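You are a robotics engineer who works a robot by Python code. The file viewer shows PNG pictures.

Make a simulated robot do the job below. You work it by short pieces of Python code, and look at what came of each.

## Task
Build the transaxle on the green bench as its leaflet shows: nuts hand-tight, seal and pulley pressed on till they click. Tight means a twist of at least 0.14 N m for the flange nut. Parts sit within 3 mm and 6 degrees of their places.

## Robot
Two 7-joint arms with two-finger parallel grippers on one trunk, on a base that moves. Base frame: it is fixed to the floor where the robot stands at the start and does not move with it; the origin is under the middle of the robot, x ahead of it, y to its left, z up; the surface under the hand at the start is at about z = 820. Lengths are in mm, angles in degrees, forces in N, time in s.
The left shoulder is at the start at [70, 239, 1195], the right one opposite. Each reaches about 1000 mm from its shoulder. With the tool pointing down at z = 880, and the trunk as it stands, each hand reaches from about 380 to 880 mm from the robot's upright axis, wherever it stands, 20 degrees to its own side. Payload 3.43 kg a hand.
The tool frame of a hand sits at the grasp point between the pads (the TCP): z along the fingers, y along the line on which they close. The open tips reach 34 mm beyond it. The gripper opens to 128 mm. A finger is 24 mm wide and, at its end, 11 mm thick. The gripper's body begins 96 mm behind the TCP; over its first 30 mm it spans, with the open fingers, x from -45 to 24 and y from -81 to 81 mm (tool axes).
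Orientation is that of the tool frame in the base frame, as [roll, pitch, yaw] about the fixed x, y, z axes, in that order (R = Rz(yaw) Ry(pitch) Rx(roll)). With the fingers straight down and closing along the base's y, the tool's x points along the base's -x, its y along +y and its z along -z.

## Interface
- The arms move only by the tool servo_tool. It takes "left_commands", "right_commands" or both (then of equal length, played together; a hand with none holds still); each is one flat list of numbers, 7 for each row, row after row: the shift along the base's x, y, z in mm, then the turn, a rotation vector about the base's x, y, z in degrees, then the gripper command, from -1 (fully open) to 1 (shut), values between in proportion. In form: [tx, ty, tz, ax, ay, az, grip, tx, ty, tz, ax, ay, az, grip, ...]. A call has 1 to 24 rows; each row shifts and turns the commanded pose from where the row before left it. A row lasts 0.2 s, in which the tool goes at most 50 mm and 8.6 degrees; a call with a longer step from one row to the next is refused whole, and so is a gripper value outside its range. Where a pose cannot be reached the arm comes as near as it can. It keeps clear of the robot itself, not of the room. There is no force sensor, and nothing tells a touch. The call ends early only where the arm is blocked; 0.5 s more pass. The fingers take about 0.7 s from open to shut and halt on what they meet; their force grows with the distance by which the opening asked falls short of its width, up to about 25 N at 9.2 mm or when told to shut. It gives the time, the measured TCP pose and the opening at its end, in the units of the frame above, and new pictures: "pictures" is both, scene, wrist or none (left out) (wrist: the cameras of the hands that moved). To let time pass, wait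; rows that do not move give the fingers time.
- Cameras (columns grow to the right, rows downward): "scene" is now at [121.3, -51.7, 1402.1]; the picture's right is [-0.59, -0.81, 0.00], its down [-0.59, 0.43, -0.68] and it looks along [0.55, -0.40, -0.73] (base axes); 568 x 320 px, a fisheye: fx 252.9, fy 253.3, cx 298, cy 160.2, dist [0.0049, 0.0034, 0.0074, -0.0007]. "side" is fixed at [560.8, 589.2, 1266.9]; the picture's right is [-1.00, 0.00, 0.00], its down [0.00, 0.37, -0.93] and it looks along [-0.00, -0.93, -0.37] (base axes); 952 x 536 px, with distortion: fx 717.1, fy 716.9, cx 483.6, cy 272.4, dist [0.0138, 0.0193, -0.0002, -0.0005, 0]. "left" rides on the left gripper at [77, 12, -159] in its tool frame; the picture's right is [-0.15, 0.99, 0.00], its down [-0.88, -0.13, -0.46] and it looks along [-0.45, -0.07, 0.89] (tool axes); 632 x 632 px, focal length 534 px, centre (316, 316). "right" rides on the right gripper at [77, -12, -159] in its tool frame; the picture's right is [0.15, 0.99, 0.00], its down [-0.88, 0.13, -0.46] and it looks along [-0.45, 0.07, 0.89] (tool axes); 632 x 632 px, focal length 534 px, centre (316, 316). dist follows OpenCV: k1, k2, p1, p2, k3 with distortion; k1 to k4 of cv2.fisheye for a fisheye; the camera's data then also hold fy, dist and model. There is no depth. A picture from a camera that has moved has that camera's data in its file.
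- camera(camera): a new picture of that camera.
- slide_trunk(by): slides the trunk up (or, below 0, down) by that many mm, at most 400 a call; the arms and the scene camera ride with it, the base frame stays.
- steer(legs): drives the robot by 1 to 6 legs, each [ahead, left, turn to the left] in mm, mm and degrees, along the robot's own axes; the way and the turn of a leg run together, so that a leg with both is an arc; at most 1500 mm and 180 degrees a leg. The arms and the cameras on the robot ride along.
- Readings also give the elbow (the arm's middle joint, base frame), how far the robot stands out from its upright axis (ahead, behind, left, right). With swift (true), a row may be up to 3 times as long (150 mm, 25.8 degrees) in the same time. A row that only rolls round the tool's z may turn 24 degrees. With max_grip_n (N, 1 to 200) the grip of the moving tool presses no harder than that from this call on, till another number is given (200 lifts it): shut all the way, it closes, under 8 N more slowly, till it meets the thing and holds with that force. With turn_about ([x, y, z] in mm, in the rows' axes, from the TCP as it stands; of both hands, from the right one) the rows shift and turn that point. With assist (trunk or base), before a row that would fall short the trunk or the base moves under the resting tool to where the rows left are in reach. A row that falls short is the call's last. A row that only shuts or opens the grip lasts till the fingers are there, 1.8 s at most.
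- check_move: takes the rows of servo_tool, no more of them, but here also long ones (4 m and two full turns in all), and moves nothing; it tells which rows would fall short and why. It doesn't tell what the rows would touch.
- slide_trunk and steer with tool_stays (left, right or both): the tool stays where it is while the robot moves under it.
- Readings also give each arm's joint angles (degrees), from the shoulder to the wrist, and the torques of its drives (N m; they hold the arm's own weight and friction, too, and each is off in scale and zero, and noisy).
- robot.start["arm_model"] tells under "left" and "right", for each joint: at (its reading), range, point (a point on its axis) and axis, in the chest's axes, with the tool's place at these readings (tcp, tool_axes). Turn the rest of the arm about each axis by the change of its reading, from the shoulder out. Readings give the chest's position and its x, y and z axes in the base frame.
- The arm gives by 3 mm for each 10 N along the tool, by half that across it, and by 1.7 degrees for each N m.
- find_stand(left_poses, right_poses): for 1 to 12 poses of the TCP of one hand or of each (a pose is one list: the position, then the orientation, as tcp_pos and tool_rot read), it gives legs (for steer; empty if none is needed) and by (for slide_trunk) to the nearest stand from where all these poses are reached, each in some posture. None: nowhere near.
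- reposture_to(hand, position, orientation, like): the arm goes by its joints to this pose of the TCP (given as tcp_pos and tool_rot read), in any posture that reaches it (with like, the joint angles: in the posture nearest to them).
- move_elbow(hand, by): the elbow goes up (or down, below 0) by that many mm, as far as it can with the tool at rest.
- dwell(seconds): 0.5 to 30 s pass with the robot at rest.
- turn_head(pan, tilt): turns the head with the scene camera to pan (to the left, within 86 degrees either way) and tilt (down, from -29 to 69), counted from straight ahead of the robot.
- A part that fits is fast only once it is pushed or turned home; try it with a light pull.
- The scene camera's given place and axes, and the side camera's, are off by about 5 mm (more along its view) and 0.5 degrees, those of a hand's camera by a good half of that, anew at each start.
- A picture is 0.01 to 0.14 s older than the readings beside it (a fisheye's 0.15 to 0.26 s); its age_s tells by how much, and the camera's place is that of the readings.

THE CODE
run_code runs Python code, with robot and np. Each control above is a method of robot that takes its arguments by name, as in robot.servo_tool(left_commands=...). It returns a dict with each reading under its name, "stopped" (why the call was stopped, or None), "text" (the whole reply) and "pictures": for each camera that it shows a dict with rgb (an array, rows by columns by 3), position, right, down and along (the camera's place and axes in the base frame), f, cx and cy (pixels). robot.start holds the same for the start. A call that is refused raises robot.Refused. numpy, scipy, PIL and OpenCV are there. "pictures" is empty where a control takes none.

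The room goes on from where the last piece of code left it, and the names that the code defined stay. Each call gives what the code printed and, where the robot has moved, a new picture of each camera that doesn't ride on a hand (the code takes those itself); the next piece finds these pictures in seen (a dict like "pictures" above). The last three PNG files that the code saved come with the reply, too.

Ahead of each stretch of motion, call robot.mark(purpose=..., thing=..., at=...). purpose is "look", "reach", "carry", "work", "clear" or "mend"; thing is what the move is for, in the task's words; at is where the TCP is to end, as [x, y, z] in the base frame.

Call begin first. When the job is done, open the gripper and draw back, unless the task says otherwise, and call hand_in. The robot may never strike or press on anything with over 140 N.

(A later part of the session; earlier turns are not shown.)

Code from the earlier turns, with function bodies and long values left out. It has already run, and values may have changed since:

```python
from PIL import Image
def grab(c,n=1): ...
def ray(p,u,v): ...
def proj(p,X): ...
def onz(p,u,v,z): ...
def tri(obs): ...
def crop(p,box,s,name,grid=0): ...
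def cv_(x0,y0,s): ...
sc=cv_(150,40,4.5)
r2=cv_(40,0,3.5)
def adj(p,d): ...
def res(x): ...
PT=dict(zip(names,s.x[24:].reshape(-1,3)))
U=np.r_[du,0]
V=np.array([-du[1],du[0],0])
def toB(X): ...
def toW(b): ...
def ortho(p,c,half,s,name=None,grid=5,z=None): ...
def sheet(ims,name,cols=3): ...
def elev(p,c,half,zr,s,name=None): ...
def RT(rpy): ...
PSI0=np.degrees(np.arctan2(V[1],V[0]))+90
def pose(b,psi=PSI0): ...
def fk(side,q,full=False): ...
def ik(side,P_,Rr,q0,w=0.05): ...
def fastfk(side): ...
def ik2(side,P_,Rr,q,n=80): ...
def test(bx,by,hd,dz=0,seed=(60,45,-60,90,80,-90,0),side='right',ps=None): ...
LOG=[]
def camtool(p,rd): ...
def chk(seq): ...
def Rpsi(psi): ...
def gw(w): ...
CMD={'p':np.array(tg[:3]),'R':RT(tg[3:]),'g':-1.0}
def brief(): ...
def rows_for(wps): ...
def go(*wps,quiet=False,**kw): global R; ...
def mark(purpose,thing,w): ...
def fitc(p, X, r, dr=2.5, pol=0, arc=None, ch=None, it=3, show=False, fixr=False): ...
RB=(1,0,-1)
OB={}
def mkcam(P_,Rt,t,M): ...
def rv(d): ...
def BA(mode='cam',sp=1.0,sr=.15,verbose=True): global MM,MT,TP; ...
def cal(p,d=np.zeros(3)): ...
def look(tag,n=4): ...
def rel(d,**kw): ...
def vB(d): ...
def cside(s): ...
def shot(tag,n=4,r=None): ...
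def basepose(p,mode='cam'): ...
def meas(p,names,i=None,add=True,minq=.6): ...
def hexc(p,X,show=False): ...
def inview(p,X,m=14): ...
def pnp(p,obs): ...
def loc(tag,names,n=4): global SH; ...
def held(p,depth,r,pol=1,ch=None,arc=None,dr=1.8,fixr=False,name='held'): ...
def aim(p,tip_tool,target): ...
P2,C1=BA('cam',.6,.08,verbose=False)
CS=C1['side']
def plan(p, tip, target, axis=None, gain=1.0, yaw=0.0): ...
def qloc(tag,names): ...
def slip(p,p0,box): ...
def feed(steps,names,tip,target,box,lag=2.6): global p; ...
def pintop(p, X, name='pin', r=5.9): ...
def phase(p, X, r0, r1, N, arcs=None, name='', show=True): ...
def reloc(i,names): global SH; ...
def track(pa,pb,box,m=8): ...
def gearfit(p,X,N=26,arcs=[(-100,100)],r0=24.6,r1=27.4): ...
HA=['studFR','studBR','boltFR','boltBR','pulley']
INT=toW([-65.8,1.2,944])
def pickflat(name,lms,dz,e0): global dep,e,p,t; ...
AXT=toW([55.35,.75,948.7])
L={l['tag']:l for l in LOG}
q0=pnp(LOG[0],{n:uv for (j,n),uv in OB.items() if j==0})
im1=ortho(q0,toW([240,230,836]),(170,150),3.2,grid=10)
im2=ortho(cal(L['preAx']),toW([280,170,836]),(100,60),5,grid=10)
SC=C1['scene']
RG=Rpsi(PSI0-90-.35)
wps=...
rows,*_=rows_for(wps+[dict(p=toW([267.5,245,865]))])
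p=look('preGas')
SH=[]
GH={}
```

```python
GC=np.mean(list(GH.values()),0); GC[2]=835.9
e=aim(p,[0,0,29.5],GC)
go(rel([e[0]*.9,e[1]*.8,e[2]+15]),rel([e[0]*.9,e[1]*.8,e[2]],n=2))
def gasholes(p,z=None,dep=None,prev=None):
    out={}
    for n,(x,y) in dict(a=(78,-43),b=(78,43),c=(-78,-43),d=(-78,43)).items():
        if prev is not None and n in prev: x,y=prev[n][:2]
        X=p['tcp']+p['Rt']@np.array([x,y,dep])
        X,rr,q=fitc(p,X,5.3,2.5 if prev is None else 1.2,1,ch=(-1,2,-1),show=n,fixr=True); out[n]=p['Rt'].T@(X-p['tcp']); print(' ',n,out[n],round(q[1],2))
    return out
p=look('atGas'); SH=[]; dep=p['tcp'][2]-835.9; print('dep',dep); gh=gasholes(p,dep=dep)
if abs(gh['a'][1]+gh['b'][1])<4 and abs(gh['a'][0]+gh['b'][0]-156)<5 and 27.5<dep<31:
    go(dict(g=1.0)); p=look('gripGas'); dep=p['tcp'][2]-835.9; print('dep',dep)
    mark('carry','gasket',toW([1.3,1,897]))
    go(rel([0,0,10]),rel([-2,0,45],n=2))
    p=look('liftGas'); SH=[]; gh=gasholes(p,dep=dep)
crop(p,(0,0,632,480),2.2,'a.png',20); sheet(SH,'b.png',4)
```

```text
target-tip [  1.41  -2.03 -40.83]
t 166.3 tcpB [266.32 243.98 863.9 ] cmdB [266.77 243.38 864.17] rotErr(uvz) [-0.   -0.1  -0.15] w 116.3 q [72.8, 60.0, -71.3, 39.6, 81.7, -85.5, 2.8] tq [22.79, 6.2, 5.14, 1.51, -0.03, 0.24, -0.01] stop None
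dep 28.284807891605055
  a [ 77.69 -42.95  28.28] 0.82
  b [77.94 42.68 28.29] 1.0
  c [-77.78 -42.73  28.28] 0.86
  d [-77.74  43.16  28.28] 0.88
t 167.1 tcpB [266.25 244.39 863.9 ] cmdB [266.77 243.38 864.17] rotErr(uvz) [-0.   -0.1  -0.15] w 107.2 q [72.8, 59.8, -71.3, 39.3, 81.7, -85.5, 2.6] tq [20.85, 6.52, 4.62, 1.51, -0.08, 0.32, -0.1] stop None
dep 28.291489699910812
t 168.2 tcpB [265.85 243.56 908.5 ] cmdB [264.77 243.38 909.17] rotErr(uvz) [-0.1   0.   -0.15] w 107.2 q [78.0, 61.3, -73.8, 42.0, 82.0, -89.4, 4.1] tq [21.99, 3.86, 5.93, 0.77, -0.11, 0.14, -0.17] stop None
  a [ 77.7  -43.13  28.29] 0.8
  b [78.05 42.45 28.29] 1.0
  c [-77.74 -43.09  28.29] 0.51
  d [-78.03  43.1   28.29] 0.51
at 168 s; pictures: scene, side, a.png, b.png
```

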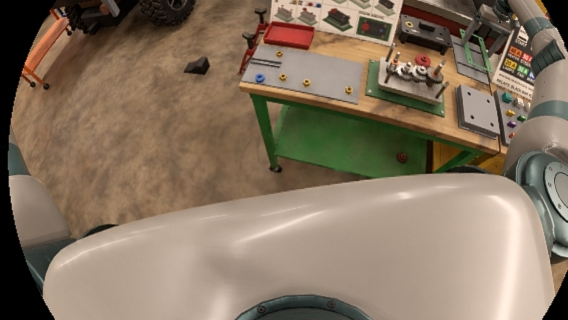

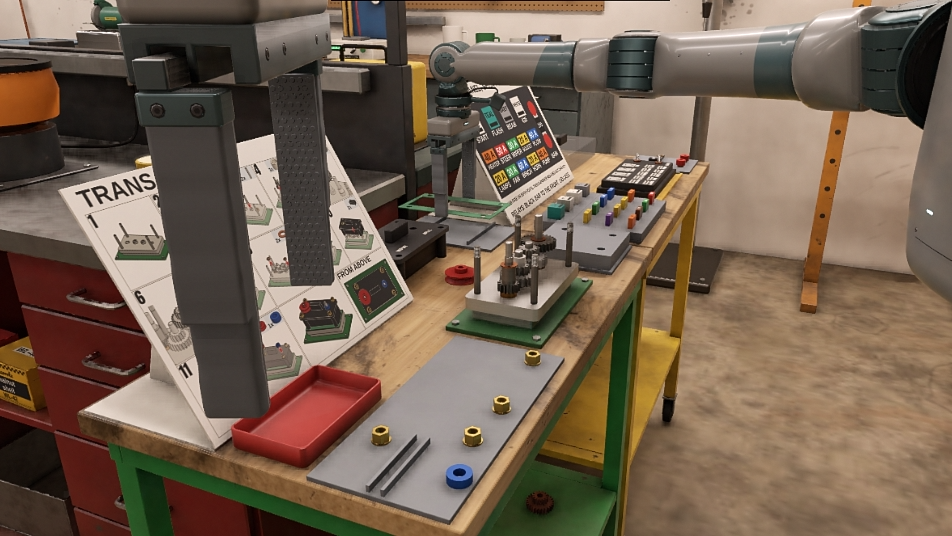

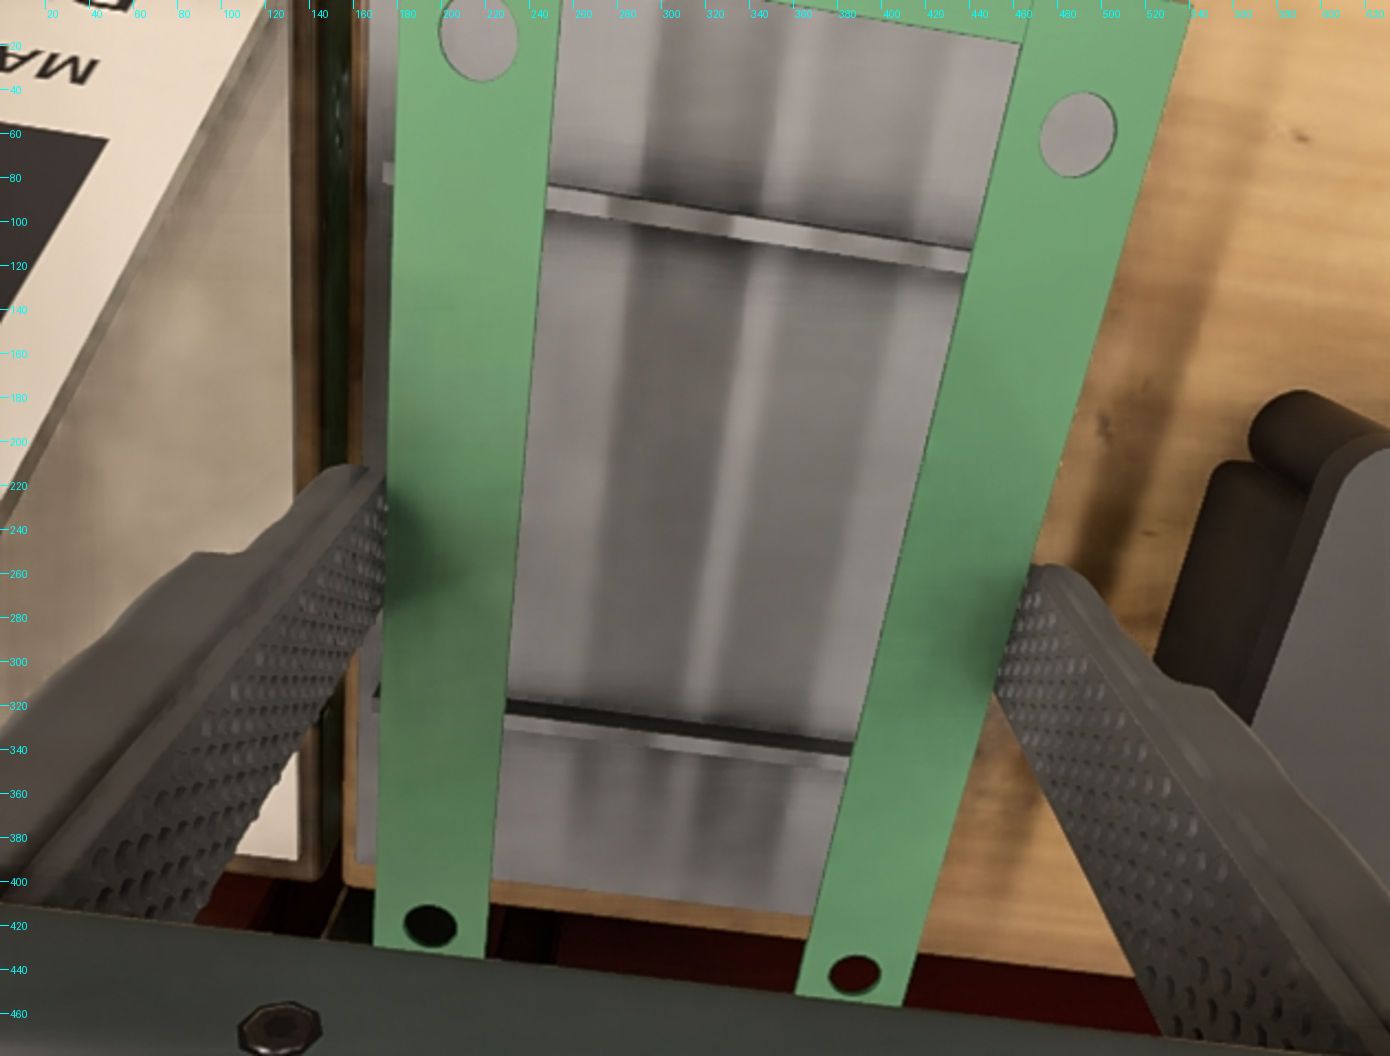

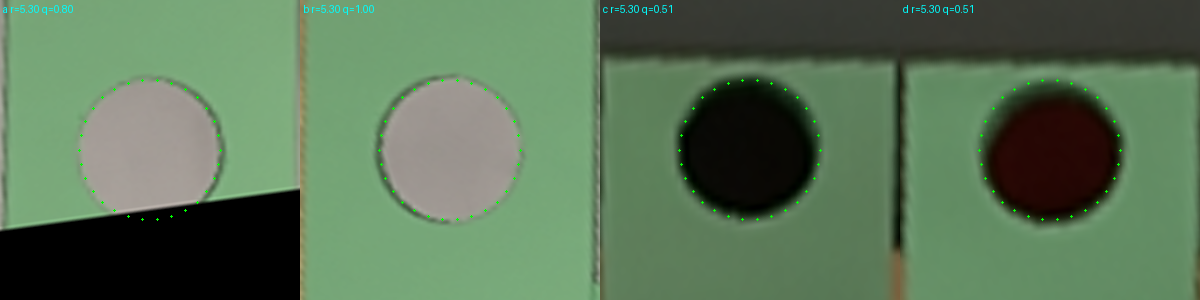

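```python
dep=28.8; SH=[]; gh=gasholes(p,dep=dep,prev=gh)
RH=Rpsi(PSI0-.38+.1)
go(dict(p=toW([255,225,965])),dict(p=toW([215,165,1005]),R=Rpsi(PSI0-75)),dict(p=toW([50,25,1008]),R=Rpsi(PSI0-8)),dict(p=toW([5,2,1003]),R=RH),dict(p=toW([1,0,990])),dict(p=toW([.8,-.2,973]),n=2))
PT['wash4']=np.r_[AXT[:2],912.3]
p=loc('hovGas',['pulley']); 
def studs(p,names=('studFR','studBR','studFL','studBL'),dr=2.0):
    out={}
    for n in names:
        X,rr,q=fitc(p,PT[n],3.98,dr,-1,fixr=True,show=n); out[n]=X; print(' ',n,vB(X-PT[n]),round(q[1],2))
    return out
gh2=gasholes(p,dep=dep,prev=gh); so=studs(p)
crop(p,(0,0,632,480),2.4,'a.png',20); sheet(SH,'b.png',5)
```

```text
a [ 77.68 -43.21  28.8 ] 0.8
  b [78.05 42.6  28.8 ] 1.0
  c [-78.15 -42.73  28.8 ] 0.52
  d [-78.41  43.26  28.8 ] 0.56
t 172.7 tcpB [  0.49   1.17 974.5 ] cmdB [  0.8  -0.2 973. ] rotErr(uvz) [-0.   -0.1  -0.32] w 107.2 q [78.7, 70.6, -73.1, 119.3, 89.5, -97.1, -17.7] tq [17.78, 3.54, 9.17, -0.03, -0.14, 0.31, -0.28] stop None
   pulley [-0.12 -0.01] 5.13 0.98 
  pnp n 1 rms px 0.05 tcp [  1.43   1.29 973.56] true-cmd [0.63 1.49 0.56] tilt [-0.    0.02]
  a [ 77.83 -43.38  28.8 ] 0.61
  b [78.1  42.63 28.8 ] 1.0
  c [-78.02 -42.98  28.8 ] 0.92
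  d [-78.04  43.09  28.8 ] 0.92
  studFR [-0.   -0.09  0.  ] 0.34
  studBR [-0.18  0.54  0.  ] 0.66
  studFL [ 1.5  -0.18  0.  ] 0.43
  studBL [1.   0.26 0.  ] 0.3
at 173 s; pictures: scene, side, a.png, b.png
```

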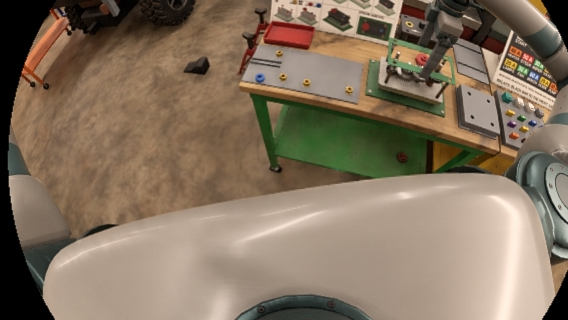

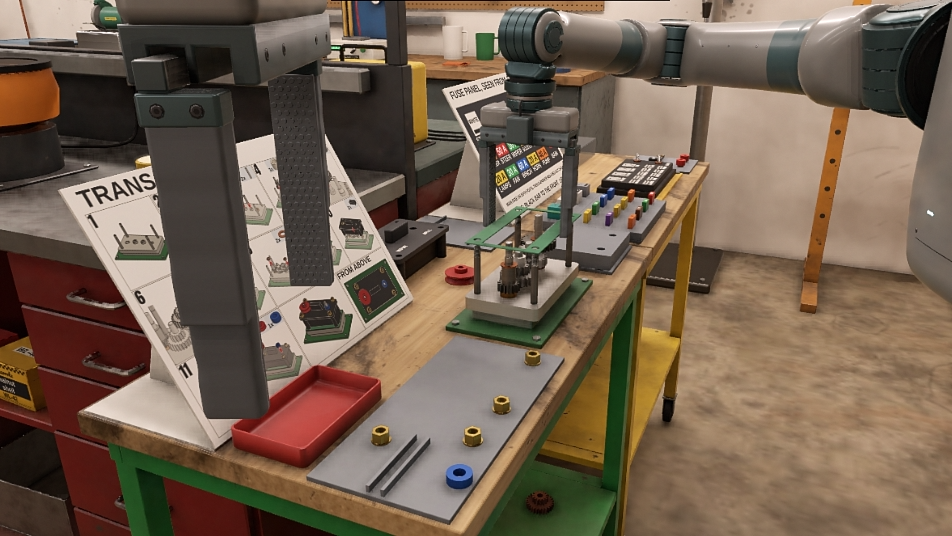

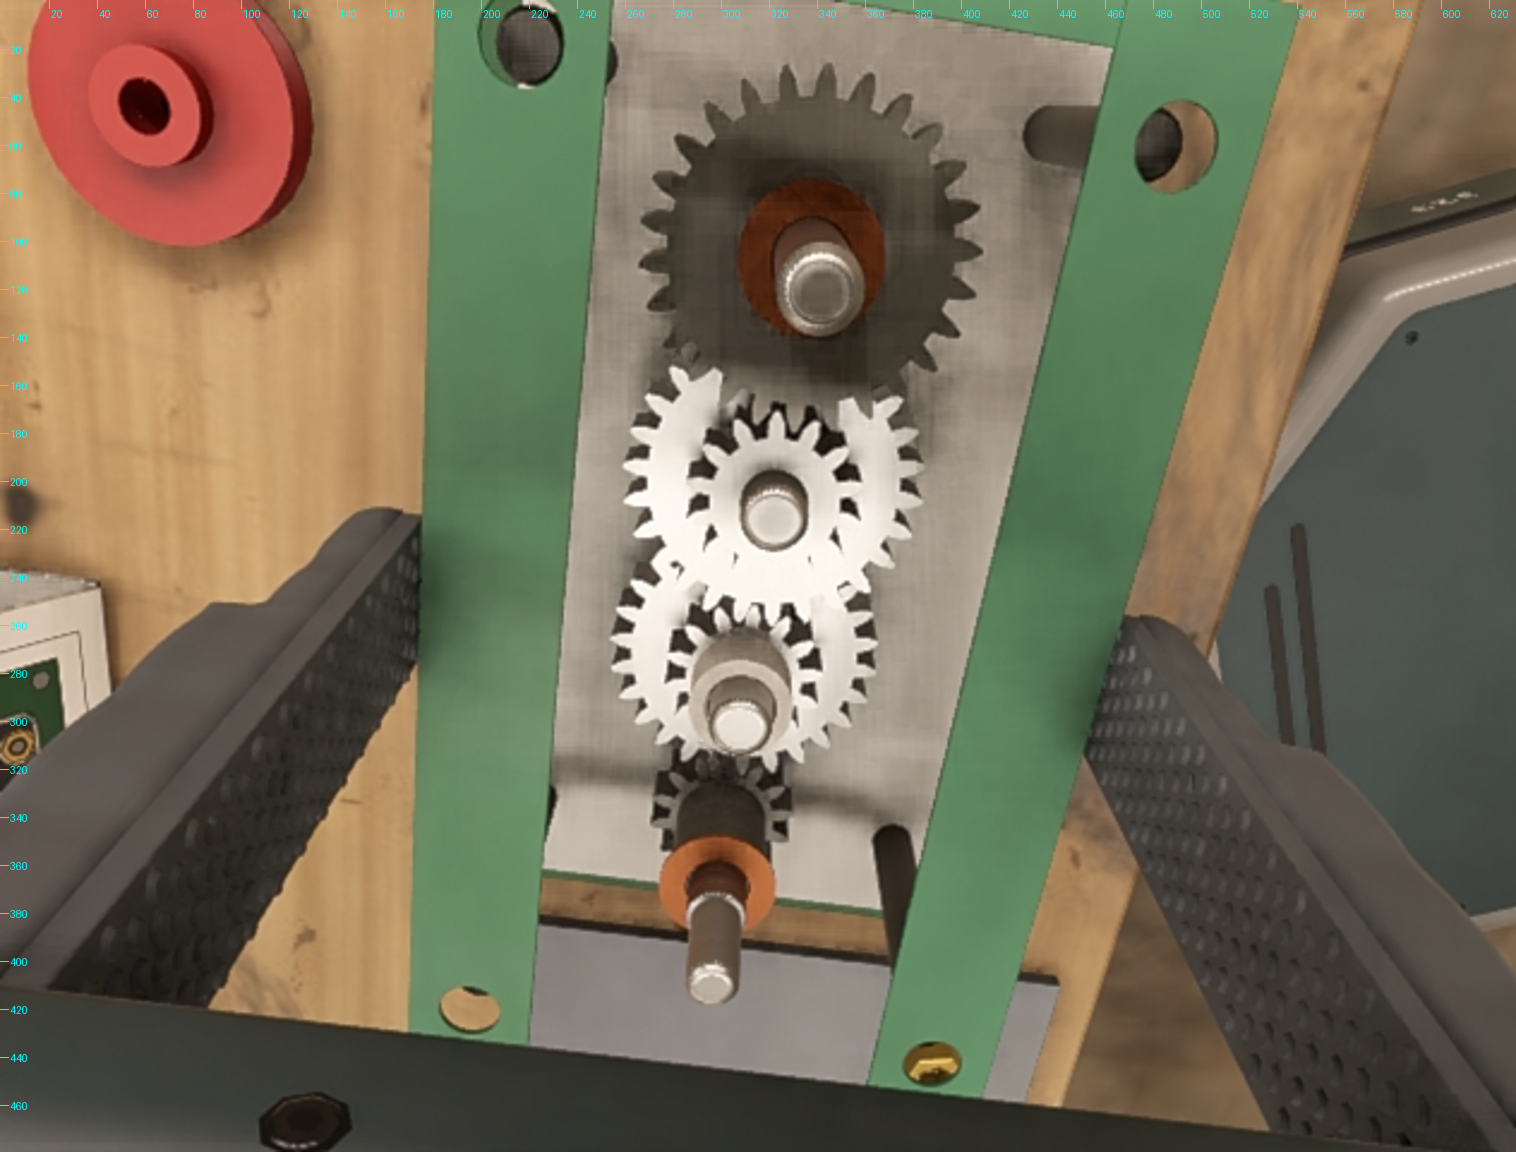

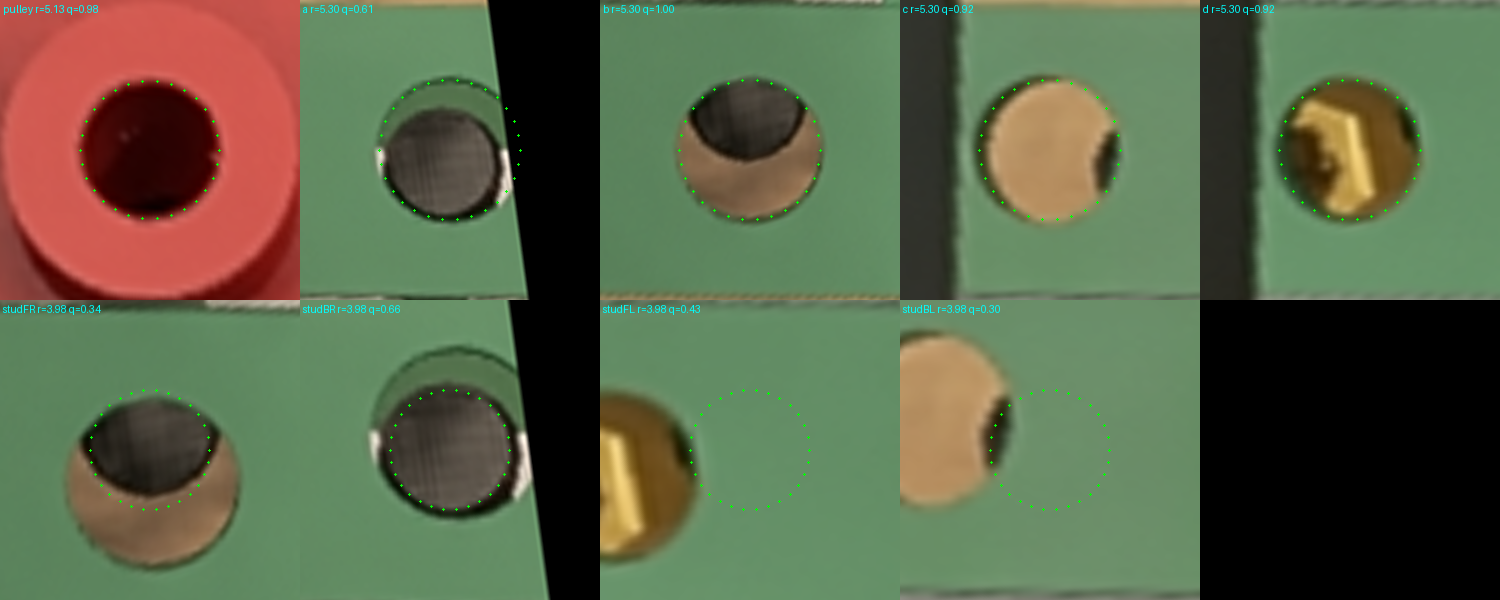

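```python
GHT={k:np.array(v) for k,v in dict(studBR=[77.8,-43.3,28.8],studFR=[78.08,42.62,28.8],studBL=[-78.05,-42.95,28.8],studFL=[-78.1,43.1,28.8]).items()}
def gasalign(p,arcs,guess=(0,.8)):
    global SH
    SH=[]; obs={}
    for n,arc in arcs.items():
        X,rr,q=fitc(p,PT[n]-[0,0,.8]+U*guess[0]+V*guess[1],4.73,1.2,1,arc=arc,fixr=True,show=n); print(' ',n,vB(X-PT[n]),round(q[1],2)); obs[n]=proj(p,X+[0,0,.8])[0]
    obs.update(meas(p,['pulley'],add=False))
    q=pnp(p,obs)
    E={n:vB(PT[n]-(q['tcp']+q['Rt']@h)) for n,h in GHT.items()}
    for n in E: print(' ',n,E[n])
    m=np.mean(list(E.values()),0); yaw=np.degrees((E['studFR'][1]+E['studBR'][1]-E['studFL'][1]-E['studBL'][1])/2/156); print(' mean',m,'yaw',round(yaw,2)); return q,m,yaw
p,m,yaw=gasalign(cal(LOG[-1]),dict(studFR=[(195,345)],studBR=[(10,190)]))
X,rr,q=fitc(p,np.r_[INT[:2],911.3],12,1.5,-1,ch=RB,arc=[(-140,140)],fixr=True,show='wash'); print(toB(X),q)
X,rr,q=fitc(p,AXT,4.55,1,-1,show='ax'); print(toB(X),rr,q)
sheet(SH,'b.png',5)
```

```text
studFR [-0.06  0.58 -0.8 ] 1.0
  studBR [-0.24  0.13 -0.8 ] 0.98
   pulley [-0.12 -0.01] 5.13 0.98 
  pnp n 3 rms px 0.14 tcp [  1.54   0.57 975.24] true-cmd [0.74 0.77 2.24] tilt [-0.01  0.02]
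  studBR [ -0.3    0.66 -10.7 ]
  studFR [ -0.2    0.37 -10.79]
  studBL [ -0.59  -0.02 -10.83]
  studFL [ -0.09   0.03 -10.89]
 mean [ -0.29   0.26 -10.8 ] yaw 0.19
[-66.1    1.22 911.3 ] (0.14785933226155556, 0.8723404255319149)
[ 55.5    1.01 948.7 ] 4.585266270664044 (0.1502971330773173, 0.6)
at 173 s; pictures: b.png
```

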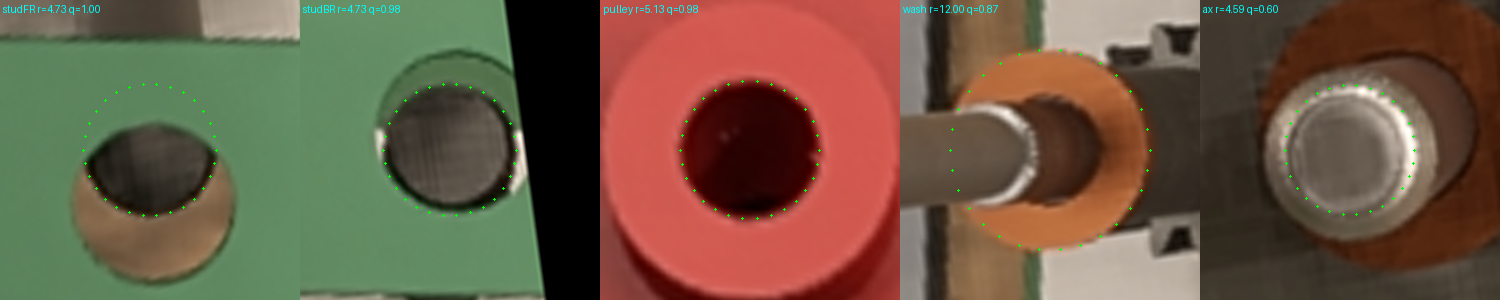

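```python
import inspect
print(CMD)
print(GHT)
print({k:np.round(toB(v),1) if np.size(v)==3 else v for k,v in PT.items()})
```

```text
{'p': array([ 492.42, -407.04,  973.  ]), 'R': array([[-0.41, -0.91, -0.  ],
       [-0.91,  0.41,  0.  ],
       [-0.  ,  0.  , -1.  ]]), 'g': 1.0}
{'studBR': array([ 77.8, -43.3,  28.8]), 'studFR': array([78.08, 42.62, 28.8 ]), 'studBL': array([-78.05, -42.95,  28.8 ]), 'studFL': array([-78.1,  43.1,  28.8])}
{'boltFL': array([-113. ,  -59.5,  832. ]), 'boltBL': array([-111.9,   62.8,  831.9]), 'boltFR': array([114.9, -60.7, 831.9]), 'studFR': array([ 78.9, -42.6, 935.6]), 'studBR': array([ 79.6,  43.6, 935.8]), 'studFL': array([-77.2, -41.6, 935.5]), 'studBL': array([-76.6,  44.4, 935.6]), 'H1': array([-65.5,   1.5, 863.7]), 'B2': array([-25.3,   1.4, 871. ]), 'B3': array([ 15.5,   1.2, 871.1]), 'H4': array([ 56.4,   0.9, 863.7]), 'pulley': array([ 59.1, 135.4, 841.9]), 'spB': array([-170.8,   19. ,  839.3]), 'spF': array([-171.2,  -33. ,  839.3]), 'bushR': array([-213.9,   24.4,  850.1]), 'bushL': array([-454.5,   26.4,  850.1]), 'gearR': array([-231. ,  -37.3,  851.4]), 'gearL': array([-315.4,  -17.7,  851.5]), 'nut1': array([-171.6,  -74.7,  839.3]), 'nut2': array([-289.4,  -80. ,  839.3]), 'nut3': array([-357.9,  -75.4,  839.2]), 'nut4': array([-394.6,   13.9,  839.3]), 'wash1': array([-398.9,  -26.5,  836.1]), 'wash2': array([-453.7,  -26.2,  836.1]), 'seal': array([-421.9,  -90.5,  836.5]), 'inshaft': array([211.5,  29.8, 924.1]), 'axle': array([292. ,  29.5, 927.7]), 'pinA': array([211.2, -59.9, 898.2]), 'pinB': array([292.4, -59.8, 898.2]), 'covFR': array([144.4, 214.4, 875.4]), 'covFL': array([-11.8, 209.9, 875.3]), 'covAx': array([120.1, 256.6, 875.4]), 'covIn': array([ -1.7, 253.2, 875.3]), 'gasFL': array([224.3, 166.5, 835.4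]), 'gasFR': array([310.1, 166. , 836.2]), 'plFL': array([-124.4,  -70.1,  826.7]), 'plBL': array([-122.3,   72.9,  826.2]), 'plFR': array([125.3, -70.8, 827.3]), 'matFR': array([-141.9, -107.7,  824.7]), 'matFL': array([-475. , -105.3,  824.5]), 'matBL': array([-474.7,   49.9,  824.6]), 'matBR': array([-141.2,   48.6,  824.6]), 'bushR_new': array([-240.1,    9. ,  850.3]), 'boltBR': array([115.7,  61.4, 832. ]), 'bush4': array([ 55.7,   0.7, 871.7]), 'bush1': array([-66. ,   0.9, 871.7]), 'pin2': array([-25.5,   1. , 918.3]), 'bush4o': array([ 55.8,   0.8, 871.7]), 'axT': array([ 55.5,   0.8, 948.7]), 'pin3': array([ 15.2,   0.8, 918. ]), 'wash4': array([ 55.4,   0.7, 912.3])}
at 173 s; pictures: none, as the robot has not moved
```

```python
mark('carry','gasket',toW([0.6,0,898]))
go(rel([-0.2,0.2,-6.8],R=Rpsi(PSI0-0.28+0.17),n=2))
p=look('gas5'); 
q,m,yaw=gasalign(p,dict(studFR=[(195,345)],studBR=[(10,190)]))
sheet(SH,'s.png',4)
Image.fromarray(p['rgb'].astype(np.uint8)).resize((1264,1264),Image.LANCZOS).save('a.png')
```

```text
t 173.7 tcpB [  0.51   0.86 966.  ] cmdB [  0.6   0.  966.2] rotErr(uvz) [ 0.1  -0.    0.01] w 107.2 q [77.9, 70.6, -73.4, 119.2, 88.8, -96.3, -18.3] tq [17.25, 2.16, 9.21, 0.49, -0.1, 0.27, -0.16] stop None
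  studFR [ 0.26  1.02 -0.8 ] 1.0
  studBR [ 0.09  0.72 -0.8 ] 0.87
   pulley [0.16 0.8 ] 5.13 1.0 
  pnp n 3 rms px 0.16 tcp [  1.34   0.73 967.37] true-cmd [0.74 0.73 1.17] tilt [-0.07  0.1 ]
  studBR [ 0.31 -0.23 -2.79]
  studFR [-0.35 -0.52 -2.76]
  studBL [ 0.03  0.47 -3.11]
  studFL [-0.23  0.52 -3.05]
 mean [-0.06  0.06 -2.93] yaw -0.32
at 174 s; pictures: scene, side, s.png, a.png
```

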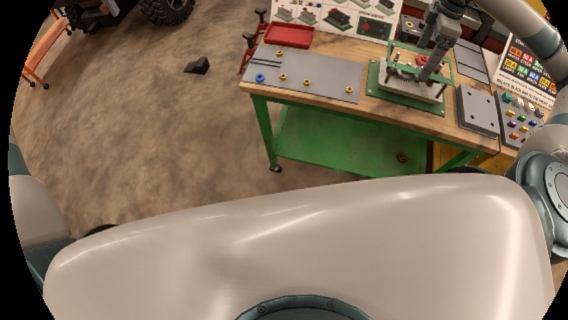

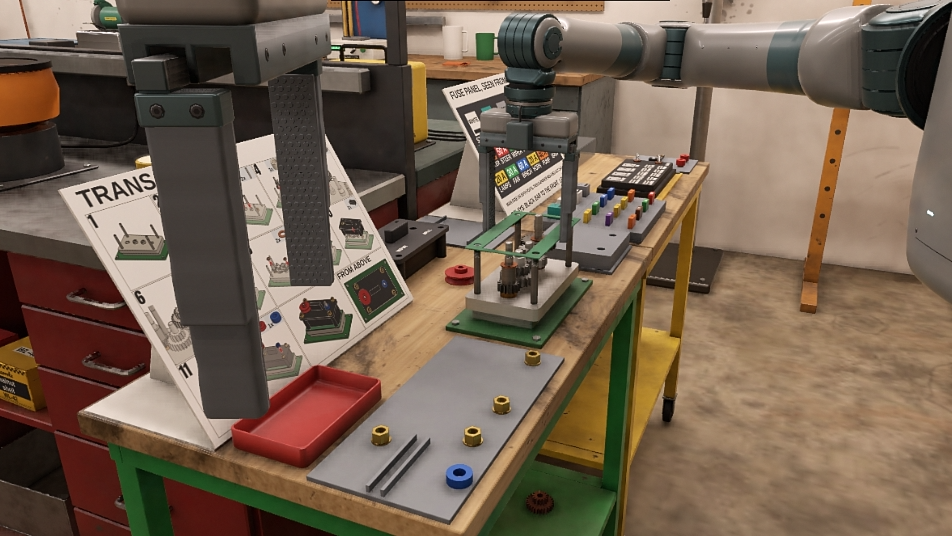

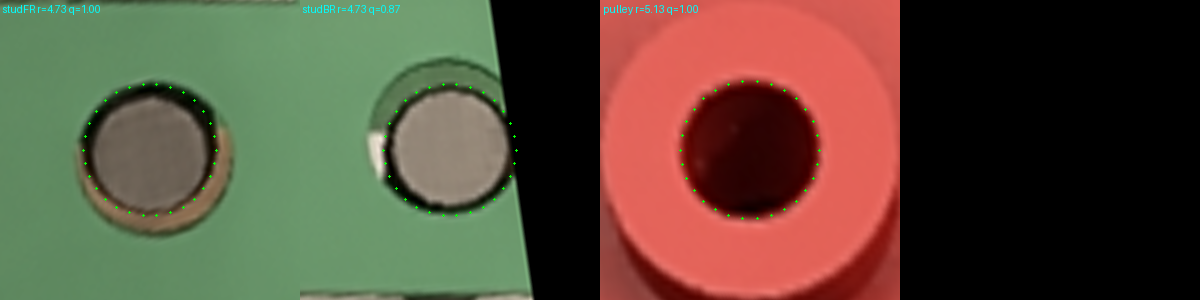

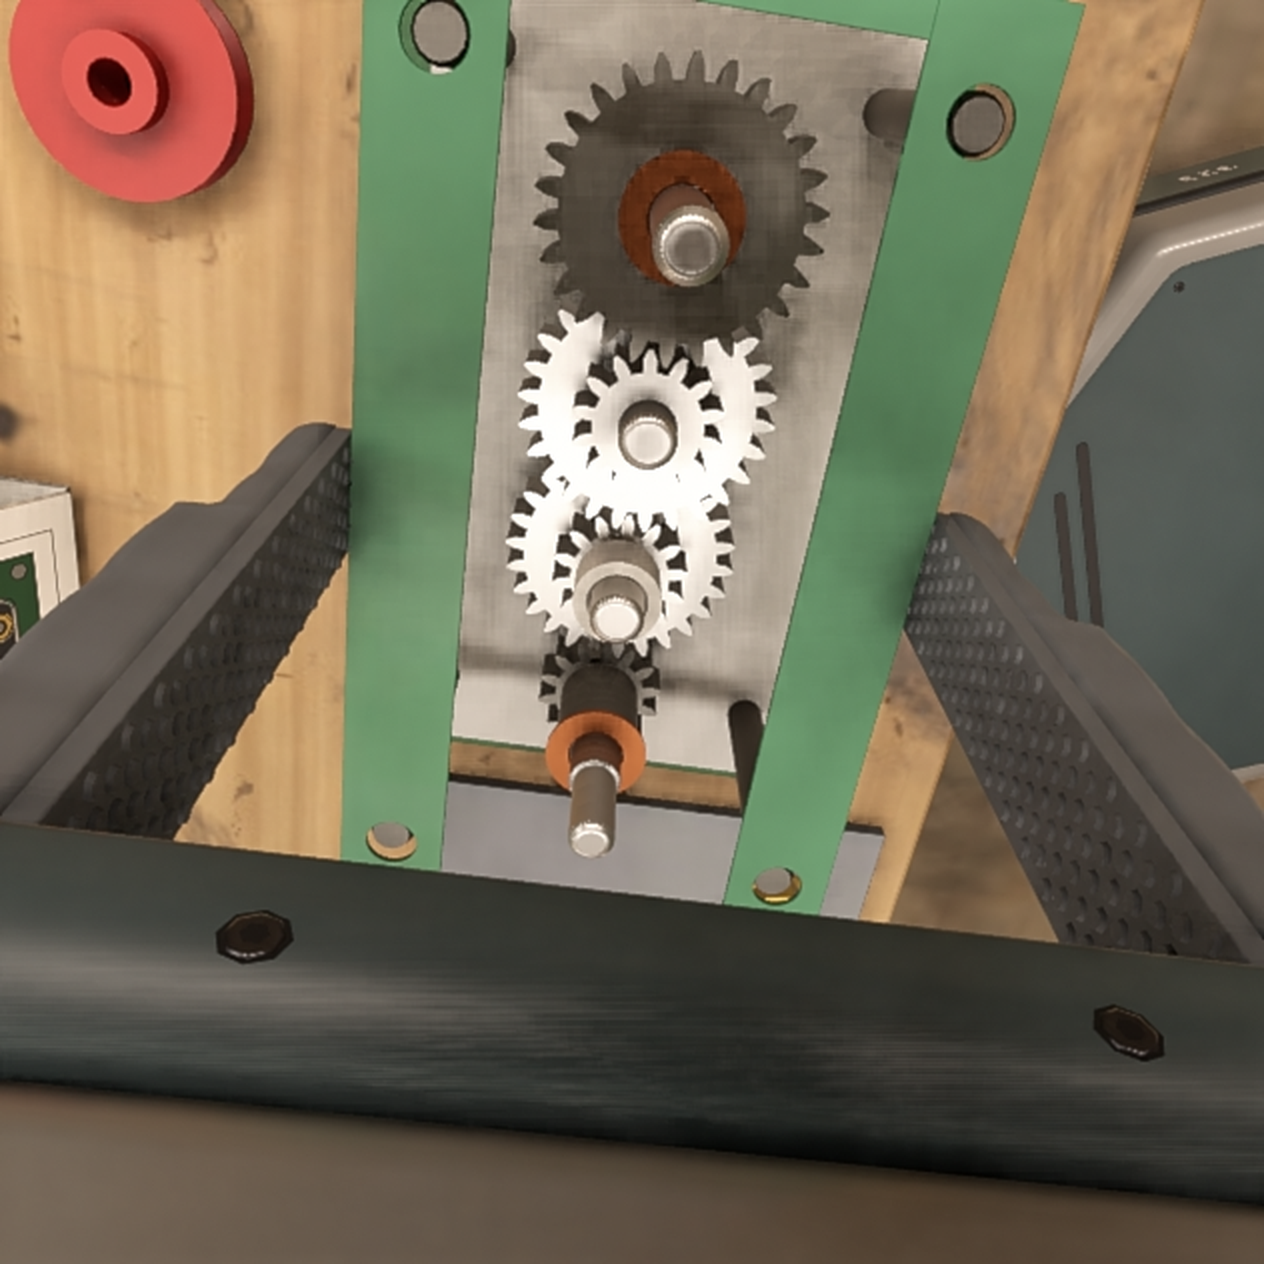

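```python
SH=[]
H=gasholes(p,dep=28.8,prev={'a':GHT['studBR'],'b':GHT['studFR'],'c':GHT['studBL'],'d':GHT['studFL']})
obs={}
for n,arc,r in [('studFR',[(195,345)],4.73),('studBR',[(10,190)],4.73)]:
    X,rr,qq=fitc(p,PT[n]-[0,0,.8]+V*.8,4.73,1.2,1,arc=arc,fixr=True); obs[n]=proj(p,X+[0,0,.8])[0]
for n in ['studFL','studBL']:
    X,rr,qq=fitc(p,PT[n]+V*.8,3.9,1.2,-1,arc=[(120,240)],fixr=True,show=n); print(n,vB(X-PT[n]),qq)
sheet(SH,'s.png',3)
crop(p,(170,400,220,440),16,'a.png',0); crop(p,(365,422,415,462),16,'b.png',0)
```

```text
a [ 77.67 -43.43  28.8 ] 0.74
  b [78.09 42.73 28.8 ] 1.0
  c [-78.12 -42.99  28.8 ] 1.0
  d [-78.07  43.06  28.8 ] 1.0
studFL [-0.07  0.72  0.  ] (0.03606551774922373, 0.95)
studBL [-0.12 -0.54  0.  ] (0.28936352283614664, 0.45)
at 174 s; pictures: s.png, a.png, b.png
```

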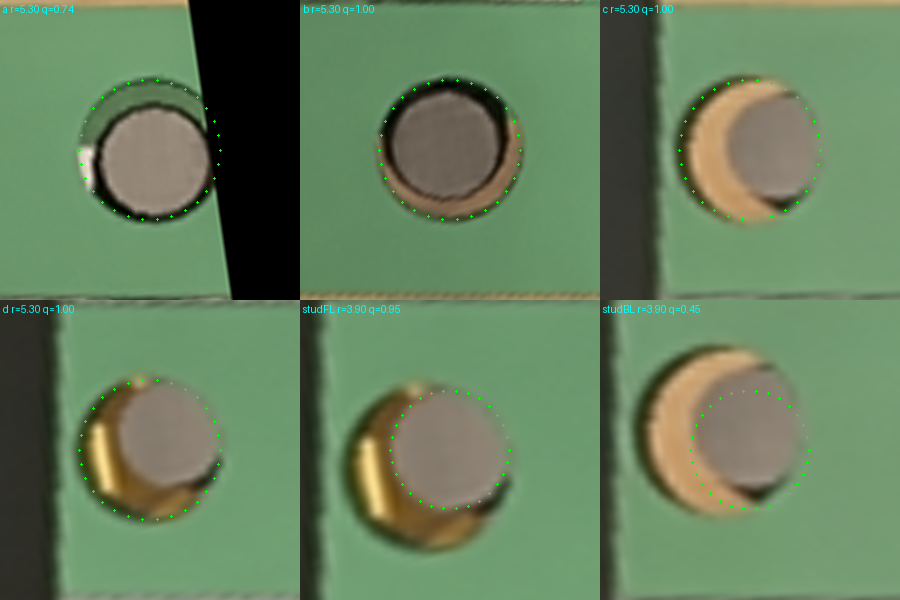

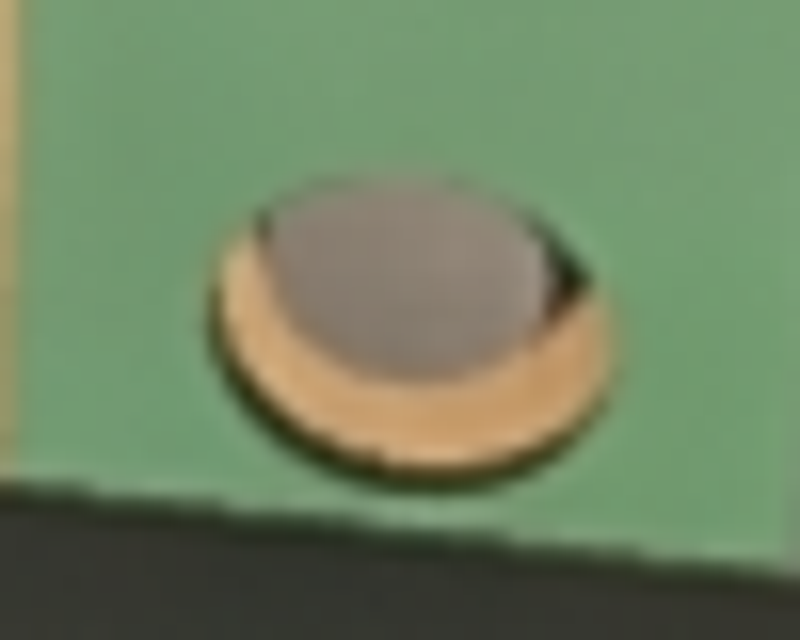

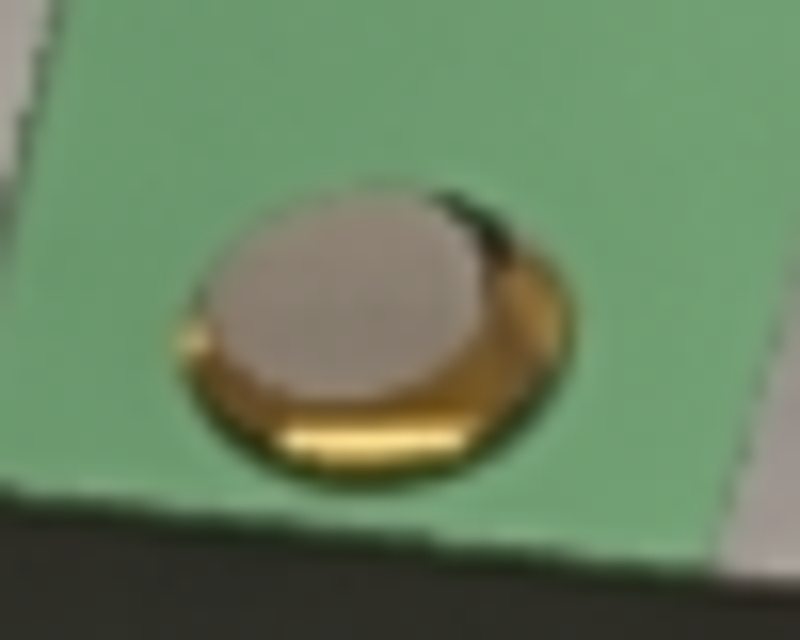

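```python
SH=[]
X,rr,qq=fitc(p,PT['studFL']+V*.8,3.9,1.2,-1,arc=[(120,240)],fixr=True,show='FL'); obs['studFL']=proj(p,X)[0]
X,rr,qq=fitc(p,PT['studBL']+V*.8,3.9,1.0,1,arc=[(110,230)],ch=(1,0,-1),fixr=True,show='BL'); obs['studBL']=proj(p,X)[0]; print(vB(X-PT['studBL']),qq)
obs.update(meas(p,['pulley'],add=False))
q=pnp(p,obs)
E={n:vB(PT[n]-(q['tcp']+q['Rt']@h)) for n,h in GHT.items()}
print(E, np.mean(list(E.values()),0), np.degrees((E['studFR'][1]+E['studBR'][1]-E['studFL'][1]-E['studBL'][1])/2/156))
print(toB(p['tcp']))
sheet(SH,'s.png',3)
```

```text
[0.02 0.94 0.  ] (0.04920652169255946, 1.0)
   pulley [0.16 0.8 ] 5.13 1.0 
  pnp n 5 rms px 0.32 tcp [  1.35   0.66 966.79] true-cmd [0.75 0.66 0.59] tilt [-0.03  0.15]
{'studBR': array([ 0.31, -0.23, -2.31]), 'studFR': array([-0.41, -0.52, -2.2 ]), 'studBL': array([ 0.03,  0.57, -2.5 ]), 'studFL': array([-0.29,  0.62, -2.37])} [-0.09  0.11 -2.34] -0.3559803125011565
[  1.48   1.47 966.9 ]
at 174 s; pictures: s.png
```

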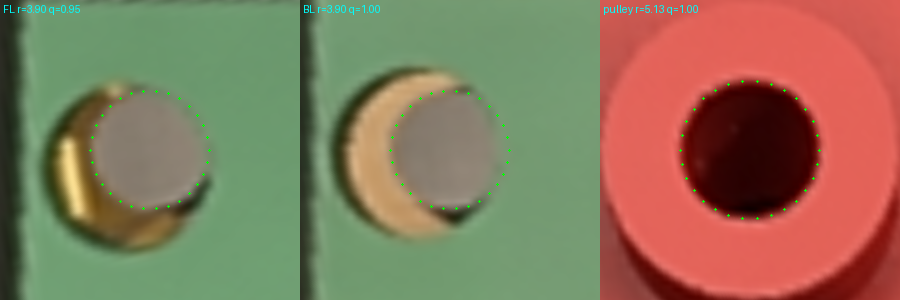

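```python
Rg=Rpsi(PSI0-0.47)
go(rel([-0.05,0.1,0],R=Rg,n=1),rel([-0.05,0.1,-6.5],R=Rg,n=4))
p=look('gas6'); SH=[]
H=gasholes(p,dep=28.8,prev={'a':GHT['studBR'],'b':GHT['studFR'],'c':GHT['studBL'],'d':GHT['studFL']})
sheet(SH,'s.png',4)
Image.fromarray(p['rgb'].astype(np.uint8)).resize((1264,1264),Image.LANCZOS).save('a.png')
```

```text
t 175.1 tcpB [  1.03   2.17 960.8 ] cmdB [  0.55   0.1  959.7 ] rotErr(uvz) [ 0.   -0.   -0.13] w 107.2 q [77.2, 70.5, -73.6, 119.0, 88.2, -95.7, -17.9] tq [16.9, 3.44, 8.64, 1.23, -0.21, 0.29, -0.12] stop None
  a [ 77.92 -43.26  28.8 ] 0.52
  b [78.32 42.96 28.8 ] 0.83
  c [-78.2  -43.04  28.8 ] 0.7
  d [-77.95  43.07  28.8 ] 0.67
at 175 s; pictures: scene, side, s.png, a.png
```

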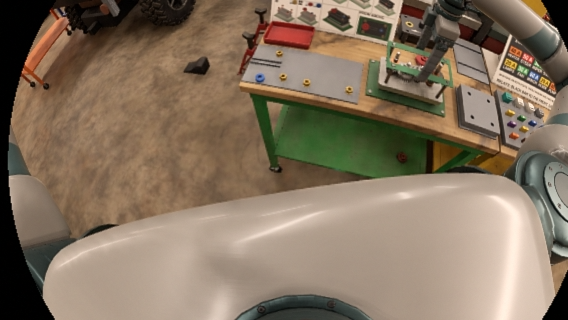

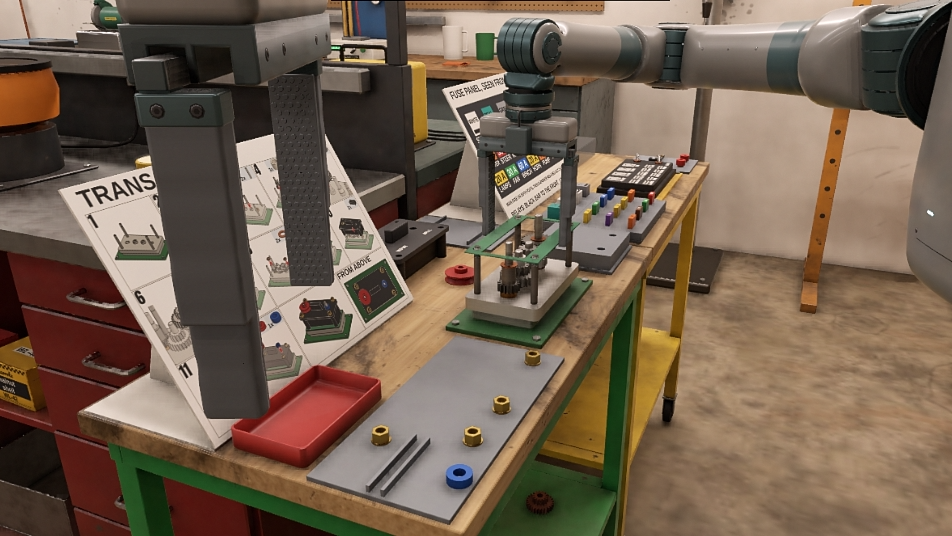

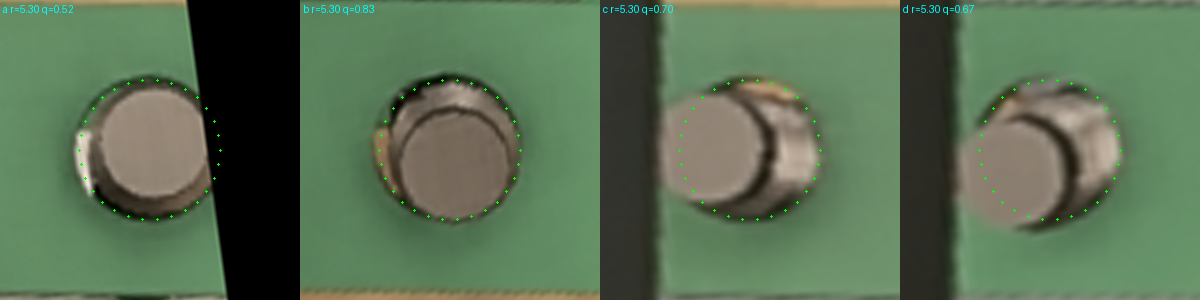

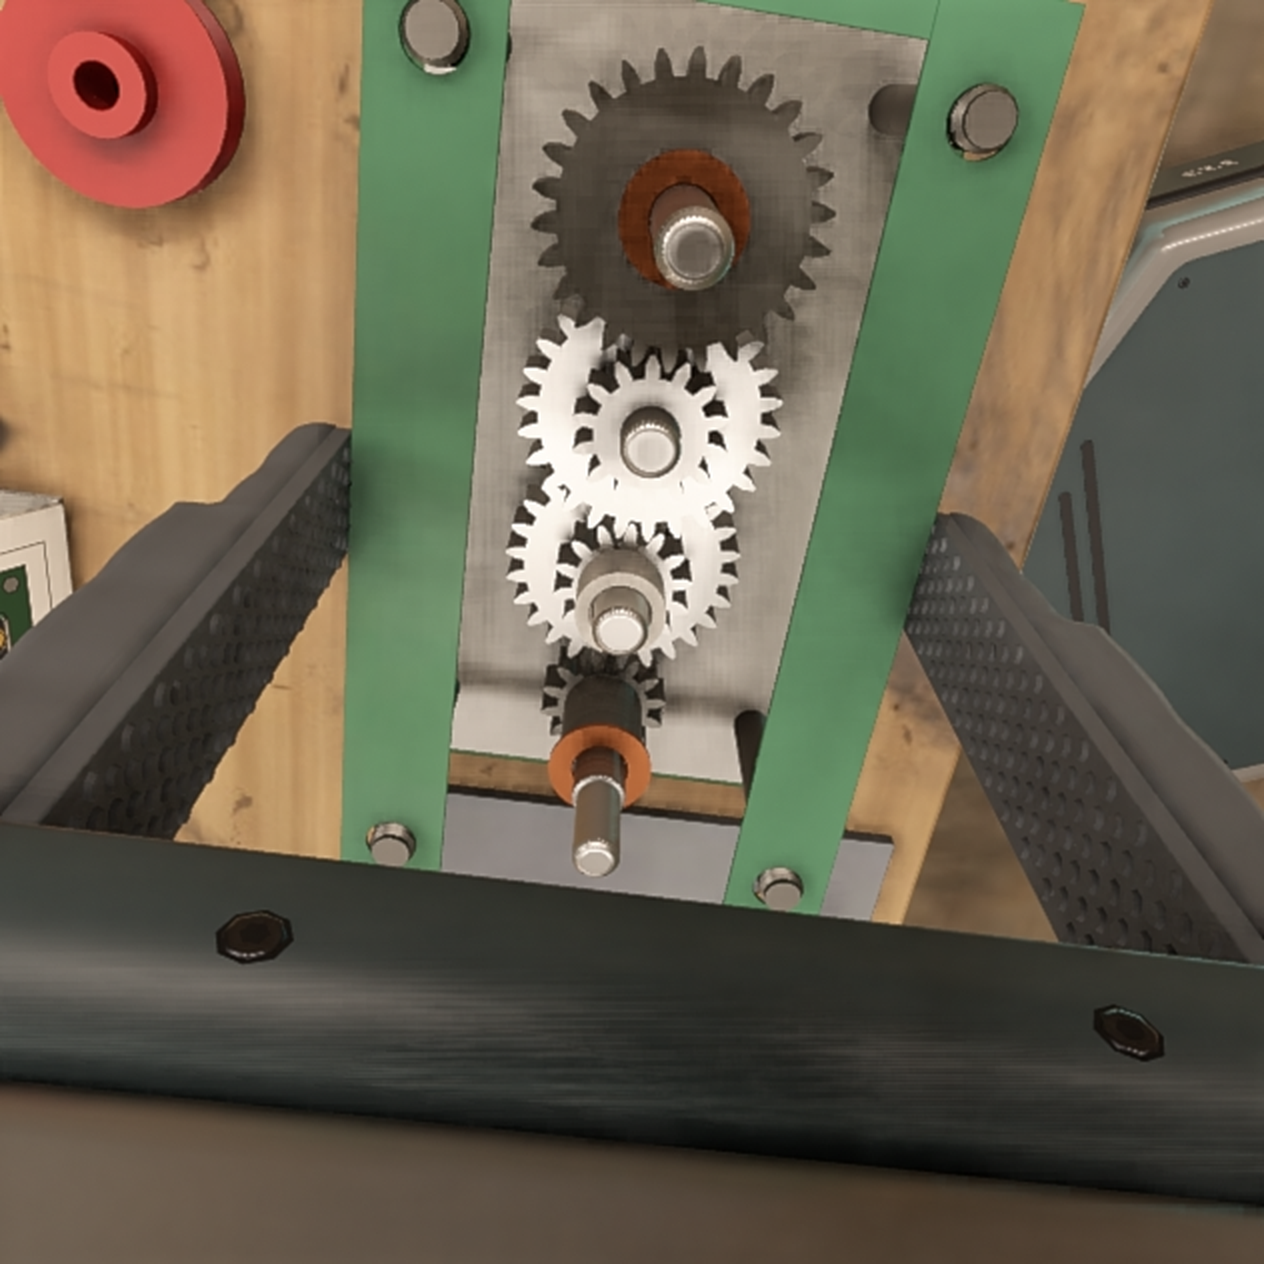

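```python
def ontool(p,uv,dep):
    X=onz(p,uv,(p['tcp']+p['Rt'][:,2]*dep)[2]); return p['Rt'].T@(X-p['tcp'])
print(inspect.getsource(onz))
for uv in [(400,10),(463,20),(255,5),(231,300),(411,250)]: print(uv,ontool(p,uv,28.8))
for uv in [(348,23.5),(266,94),(417,106)]: print(uv,toB(onz(p,uv,900)))
```

```text
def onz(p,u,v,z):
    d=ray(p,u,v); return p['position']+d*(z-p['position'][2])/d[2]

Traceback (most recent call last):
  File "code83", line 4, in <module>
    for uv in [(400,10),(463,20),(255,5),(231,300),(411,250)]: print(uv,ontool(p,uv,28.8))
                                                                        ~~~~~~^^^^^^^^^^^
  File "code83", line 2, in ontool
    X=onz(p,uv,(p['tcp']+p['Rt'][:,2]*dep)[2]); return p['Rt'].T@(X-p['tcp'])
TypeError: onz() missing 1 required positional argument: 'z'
at 175 s; pictures: none, as the robot has not moved
```

```python
def ontool(p,uv,dep):
    X=onz(p,*uv,(p['tcp']+p['Rt'][:,2]*dep)[2]); return p['Rt'].T@(X-p['tcp'])
for uv in [(400,10),(463,20),(255,5),(231,300),(411,250)]: print(uv,ontool(p,uv,28.8))
for uv in [(348,23.5),(266,94),(417,106)]: print(uv,toB(onz(p,*uv,900)))
```

```text
(400, 10) [87.59 11.58 28.75]
(463, 20) [87.82 31.23 28.76]
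(255, 5) [ 82.43 -32.1   28.72]
(231, 300) [-17.53 -31.89  28.79]
(411, 250) [12.73 32.44 28.82]
(348, 23.5) [ 83.4    2.29 900.  ]
(266, 94) [ 56.03  29.29 900.  ]
(417, 106) [ 59.61 -28.4  900.  ]
at 175 s; pictures: none, as the robot has not moved
```

```python
GP={'a':GHT['studBR'],'b':GHT['studFR'],'c':GHT['studBL'],'d':GHT['studFL']}
go(dict(p=toW([0.55,0.0,930]),n=5))
p1=look('gas7')
def edge_chk(p):
    # outer gasket corners via long-edge positions
    im=Image.fromarray(p['rgb'].astype(np.uint8)); return im
Image.fromarray(np.hstack([p['rgb'],p1['rgb']]).astype(np.uint8)).save('a.png')
```

```text
t 176.4 tcpB [  0.5   1.4 932.2] cmdB [  0.55  -0.   930.  ] rotErr(uvz) [ 0.    0.1  -0.03] w 107.2 q [74.6, 70.6, -75.8, 118.8, 85.2, -91.9, -18.3] tq [17.3, 4.39, 8.09, 0.54, -0.18, 0.41, -0.12] stop None
at 176 s; pictures: scene, side, a.png
```

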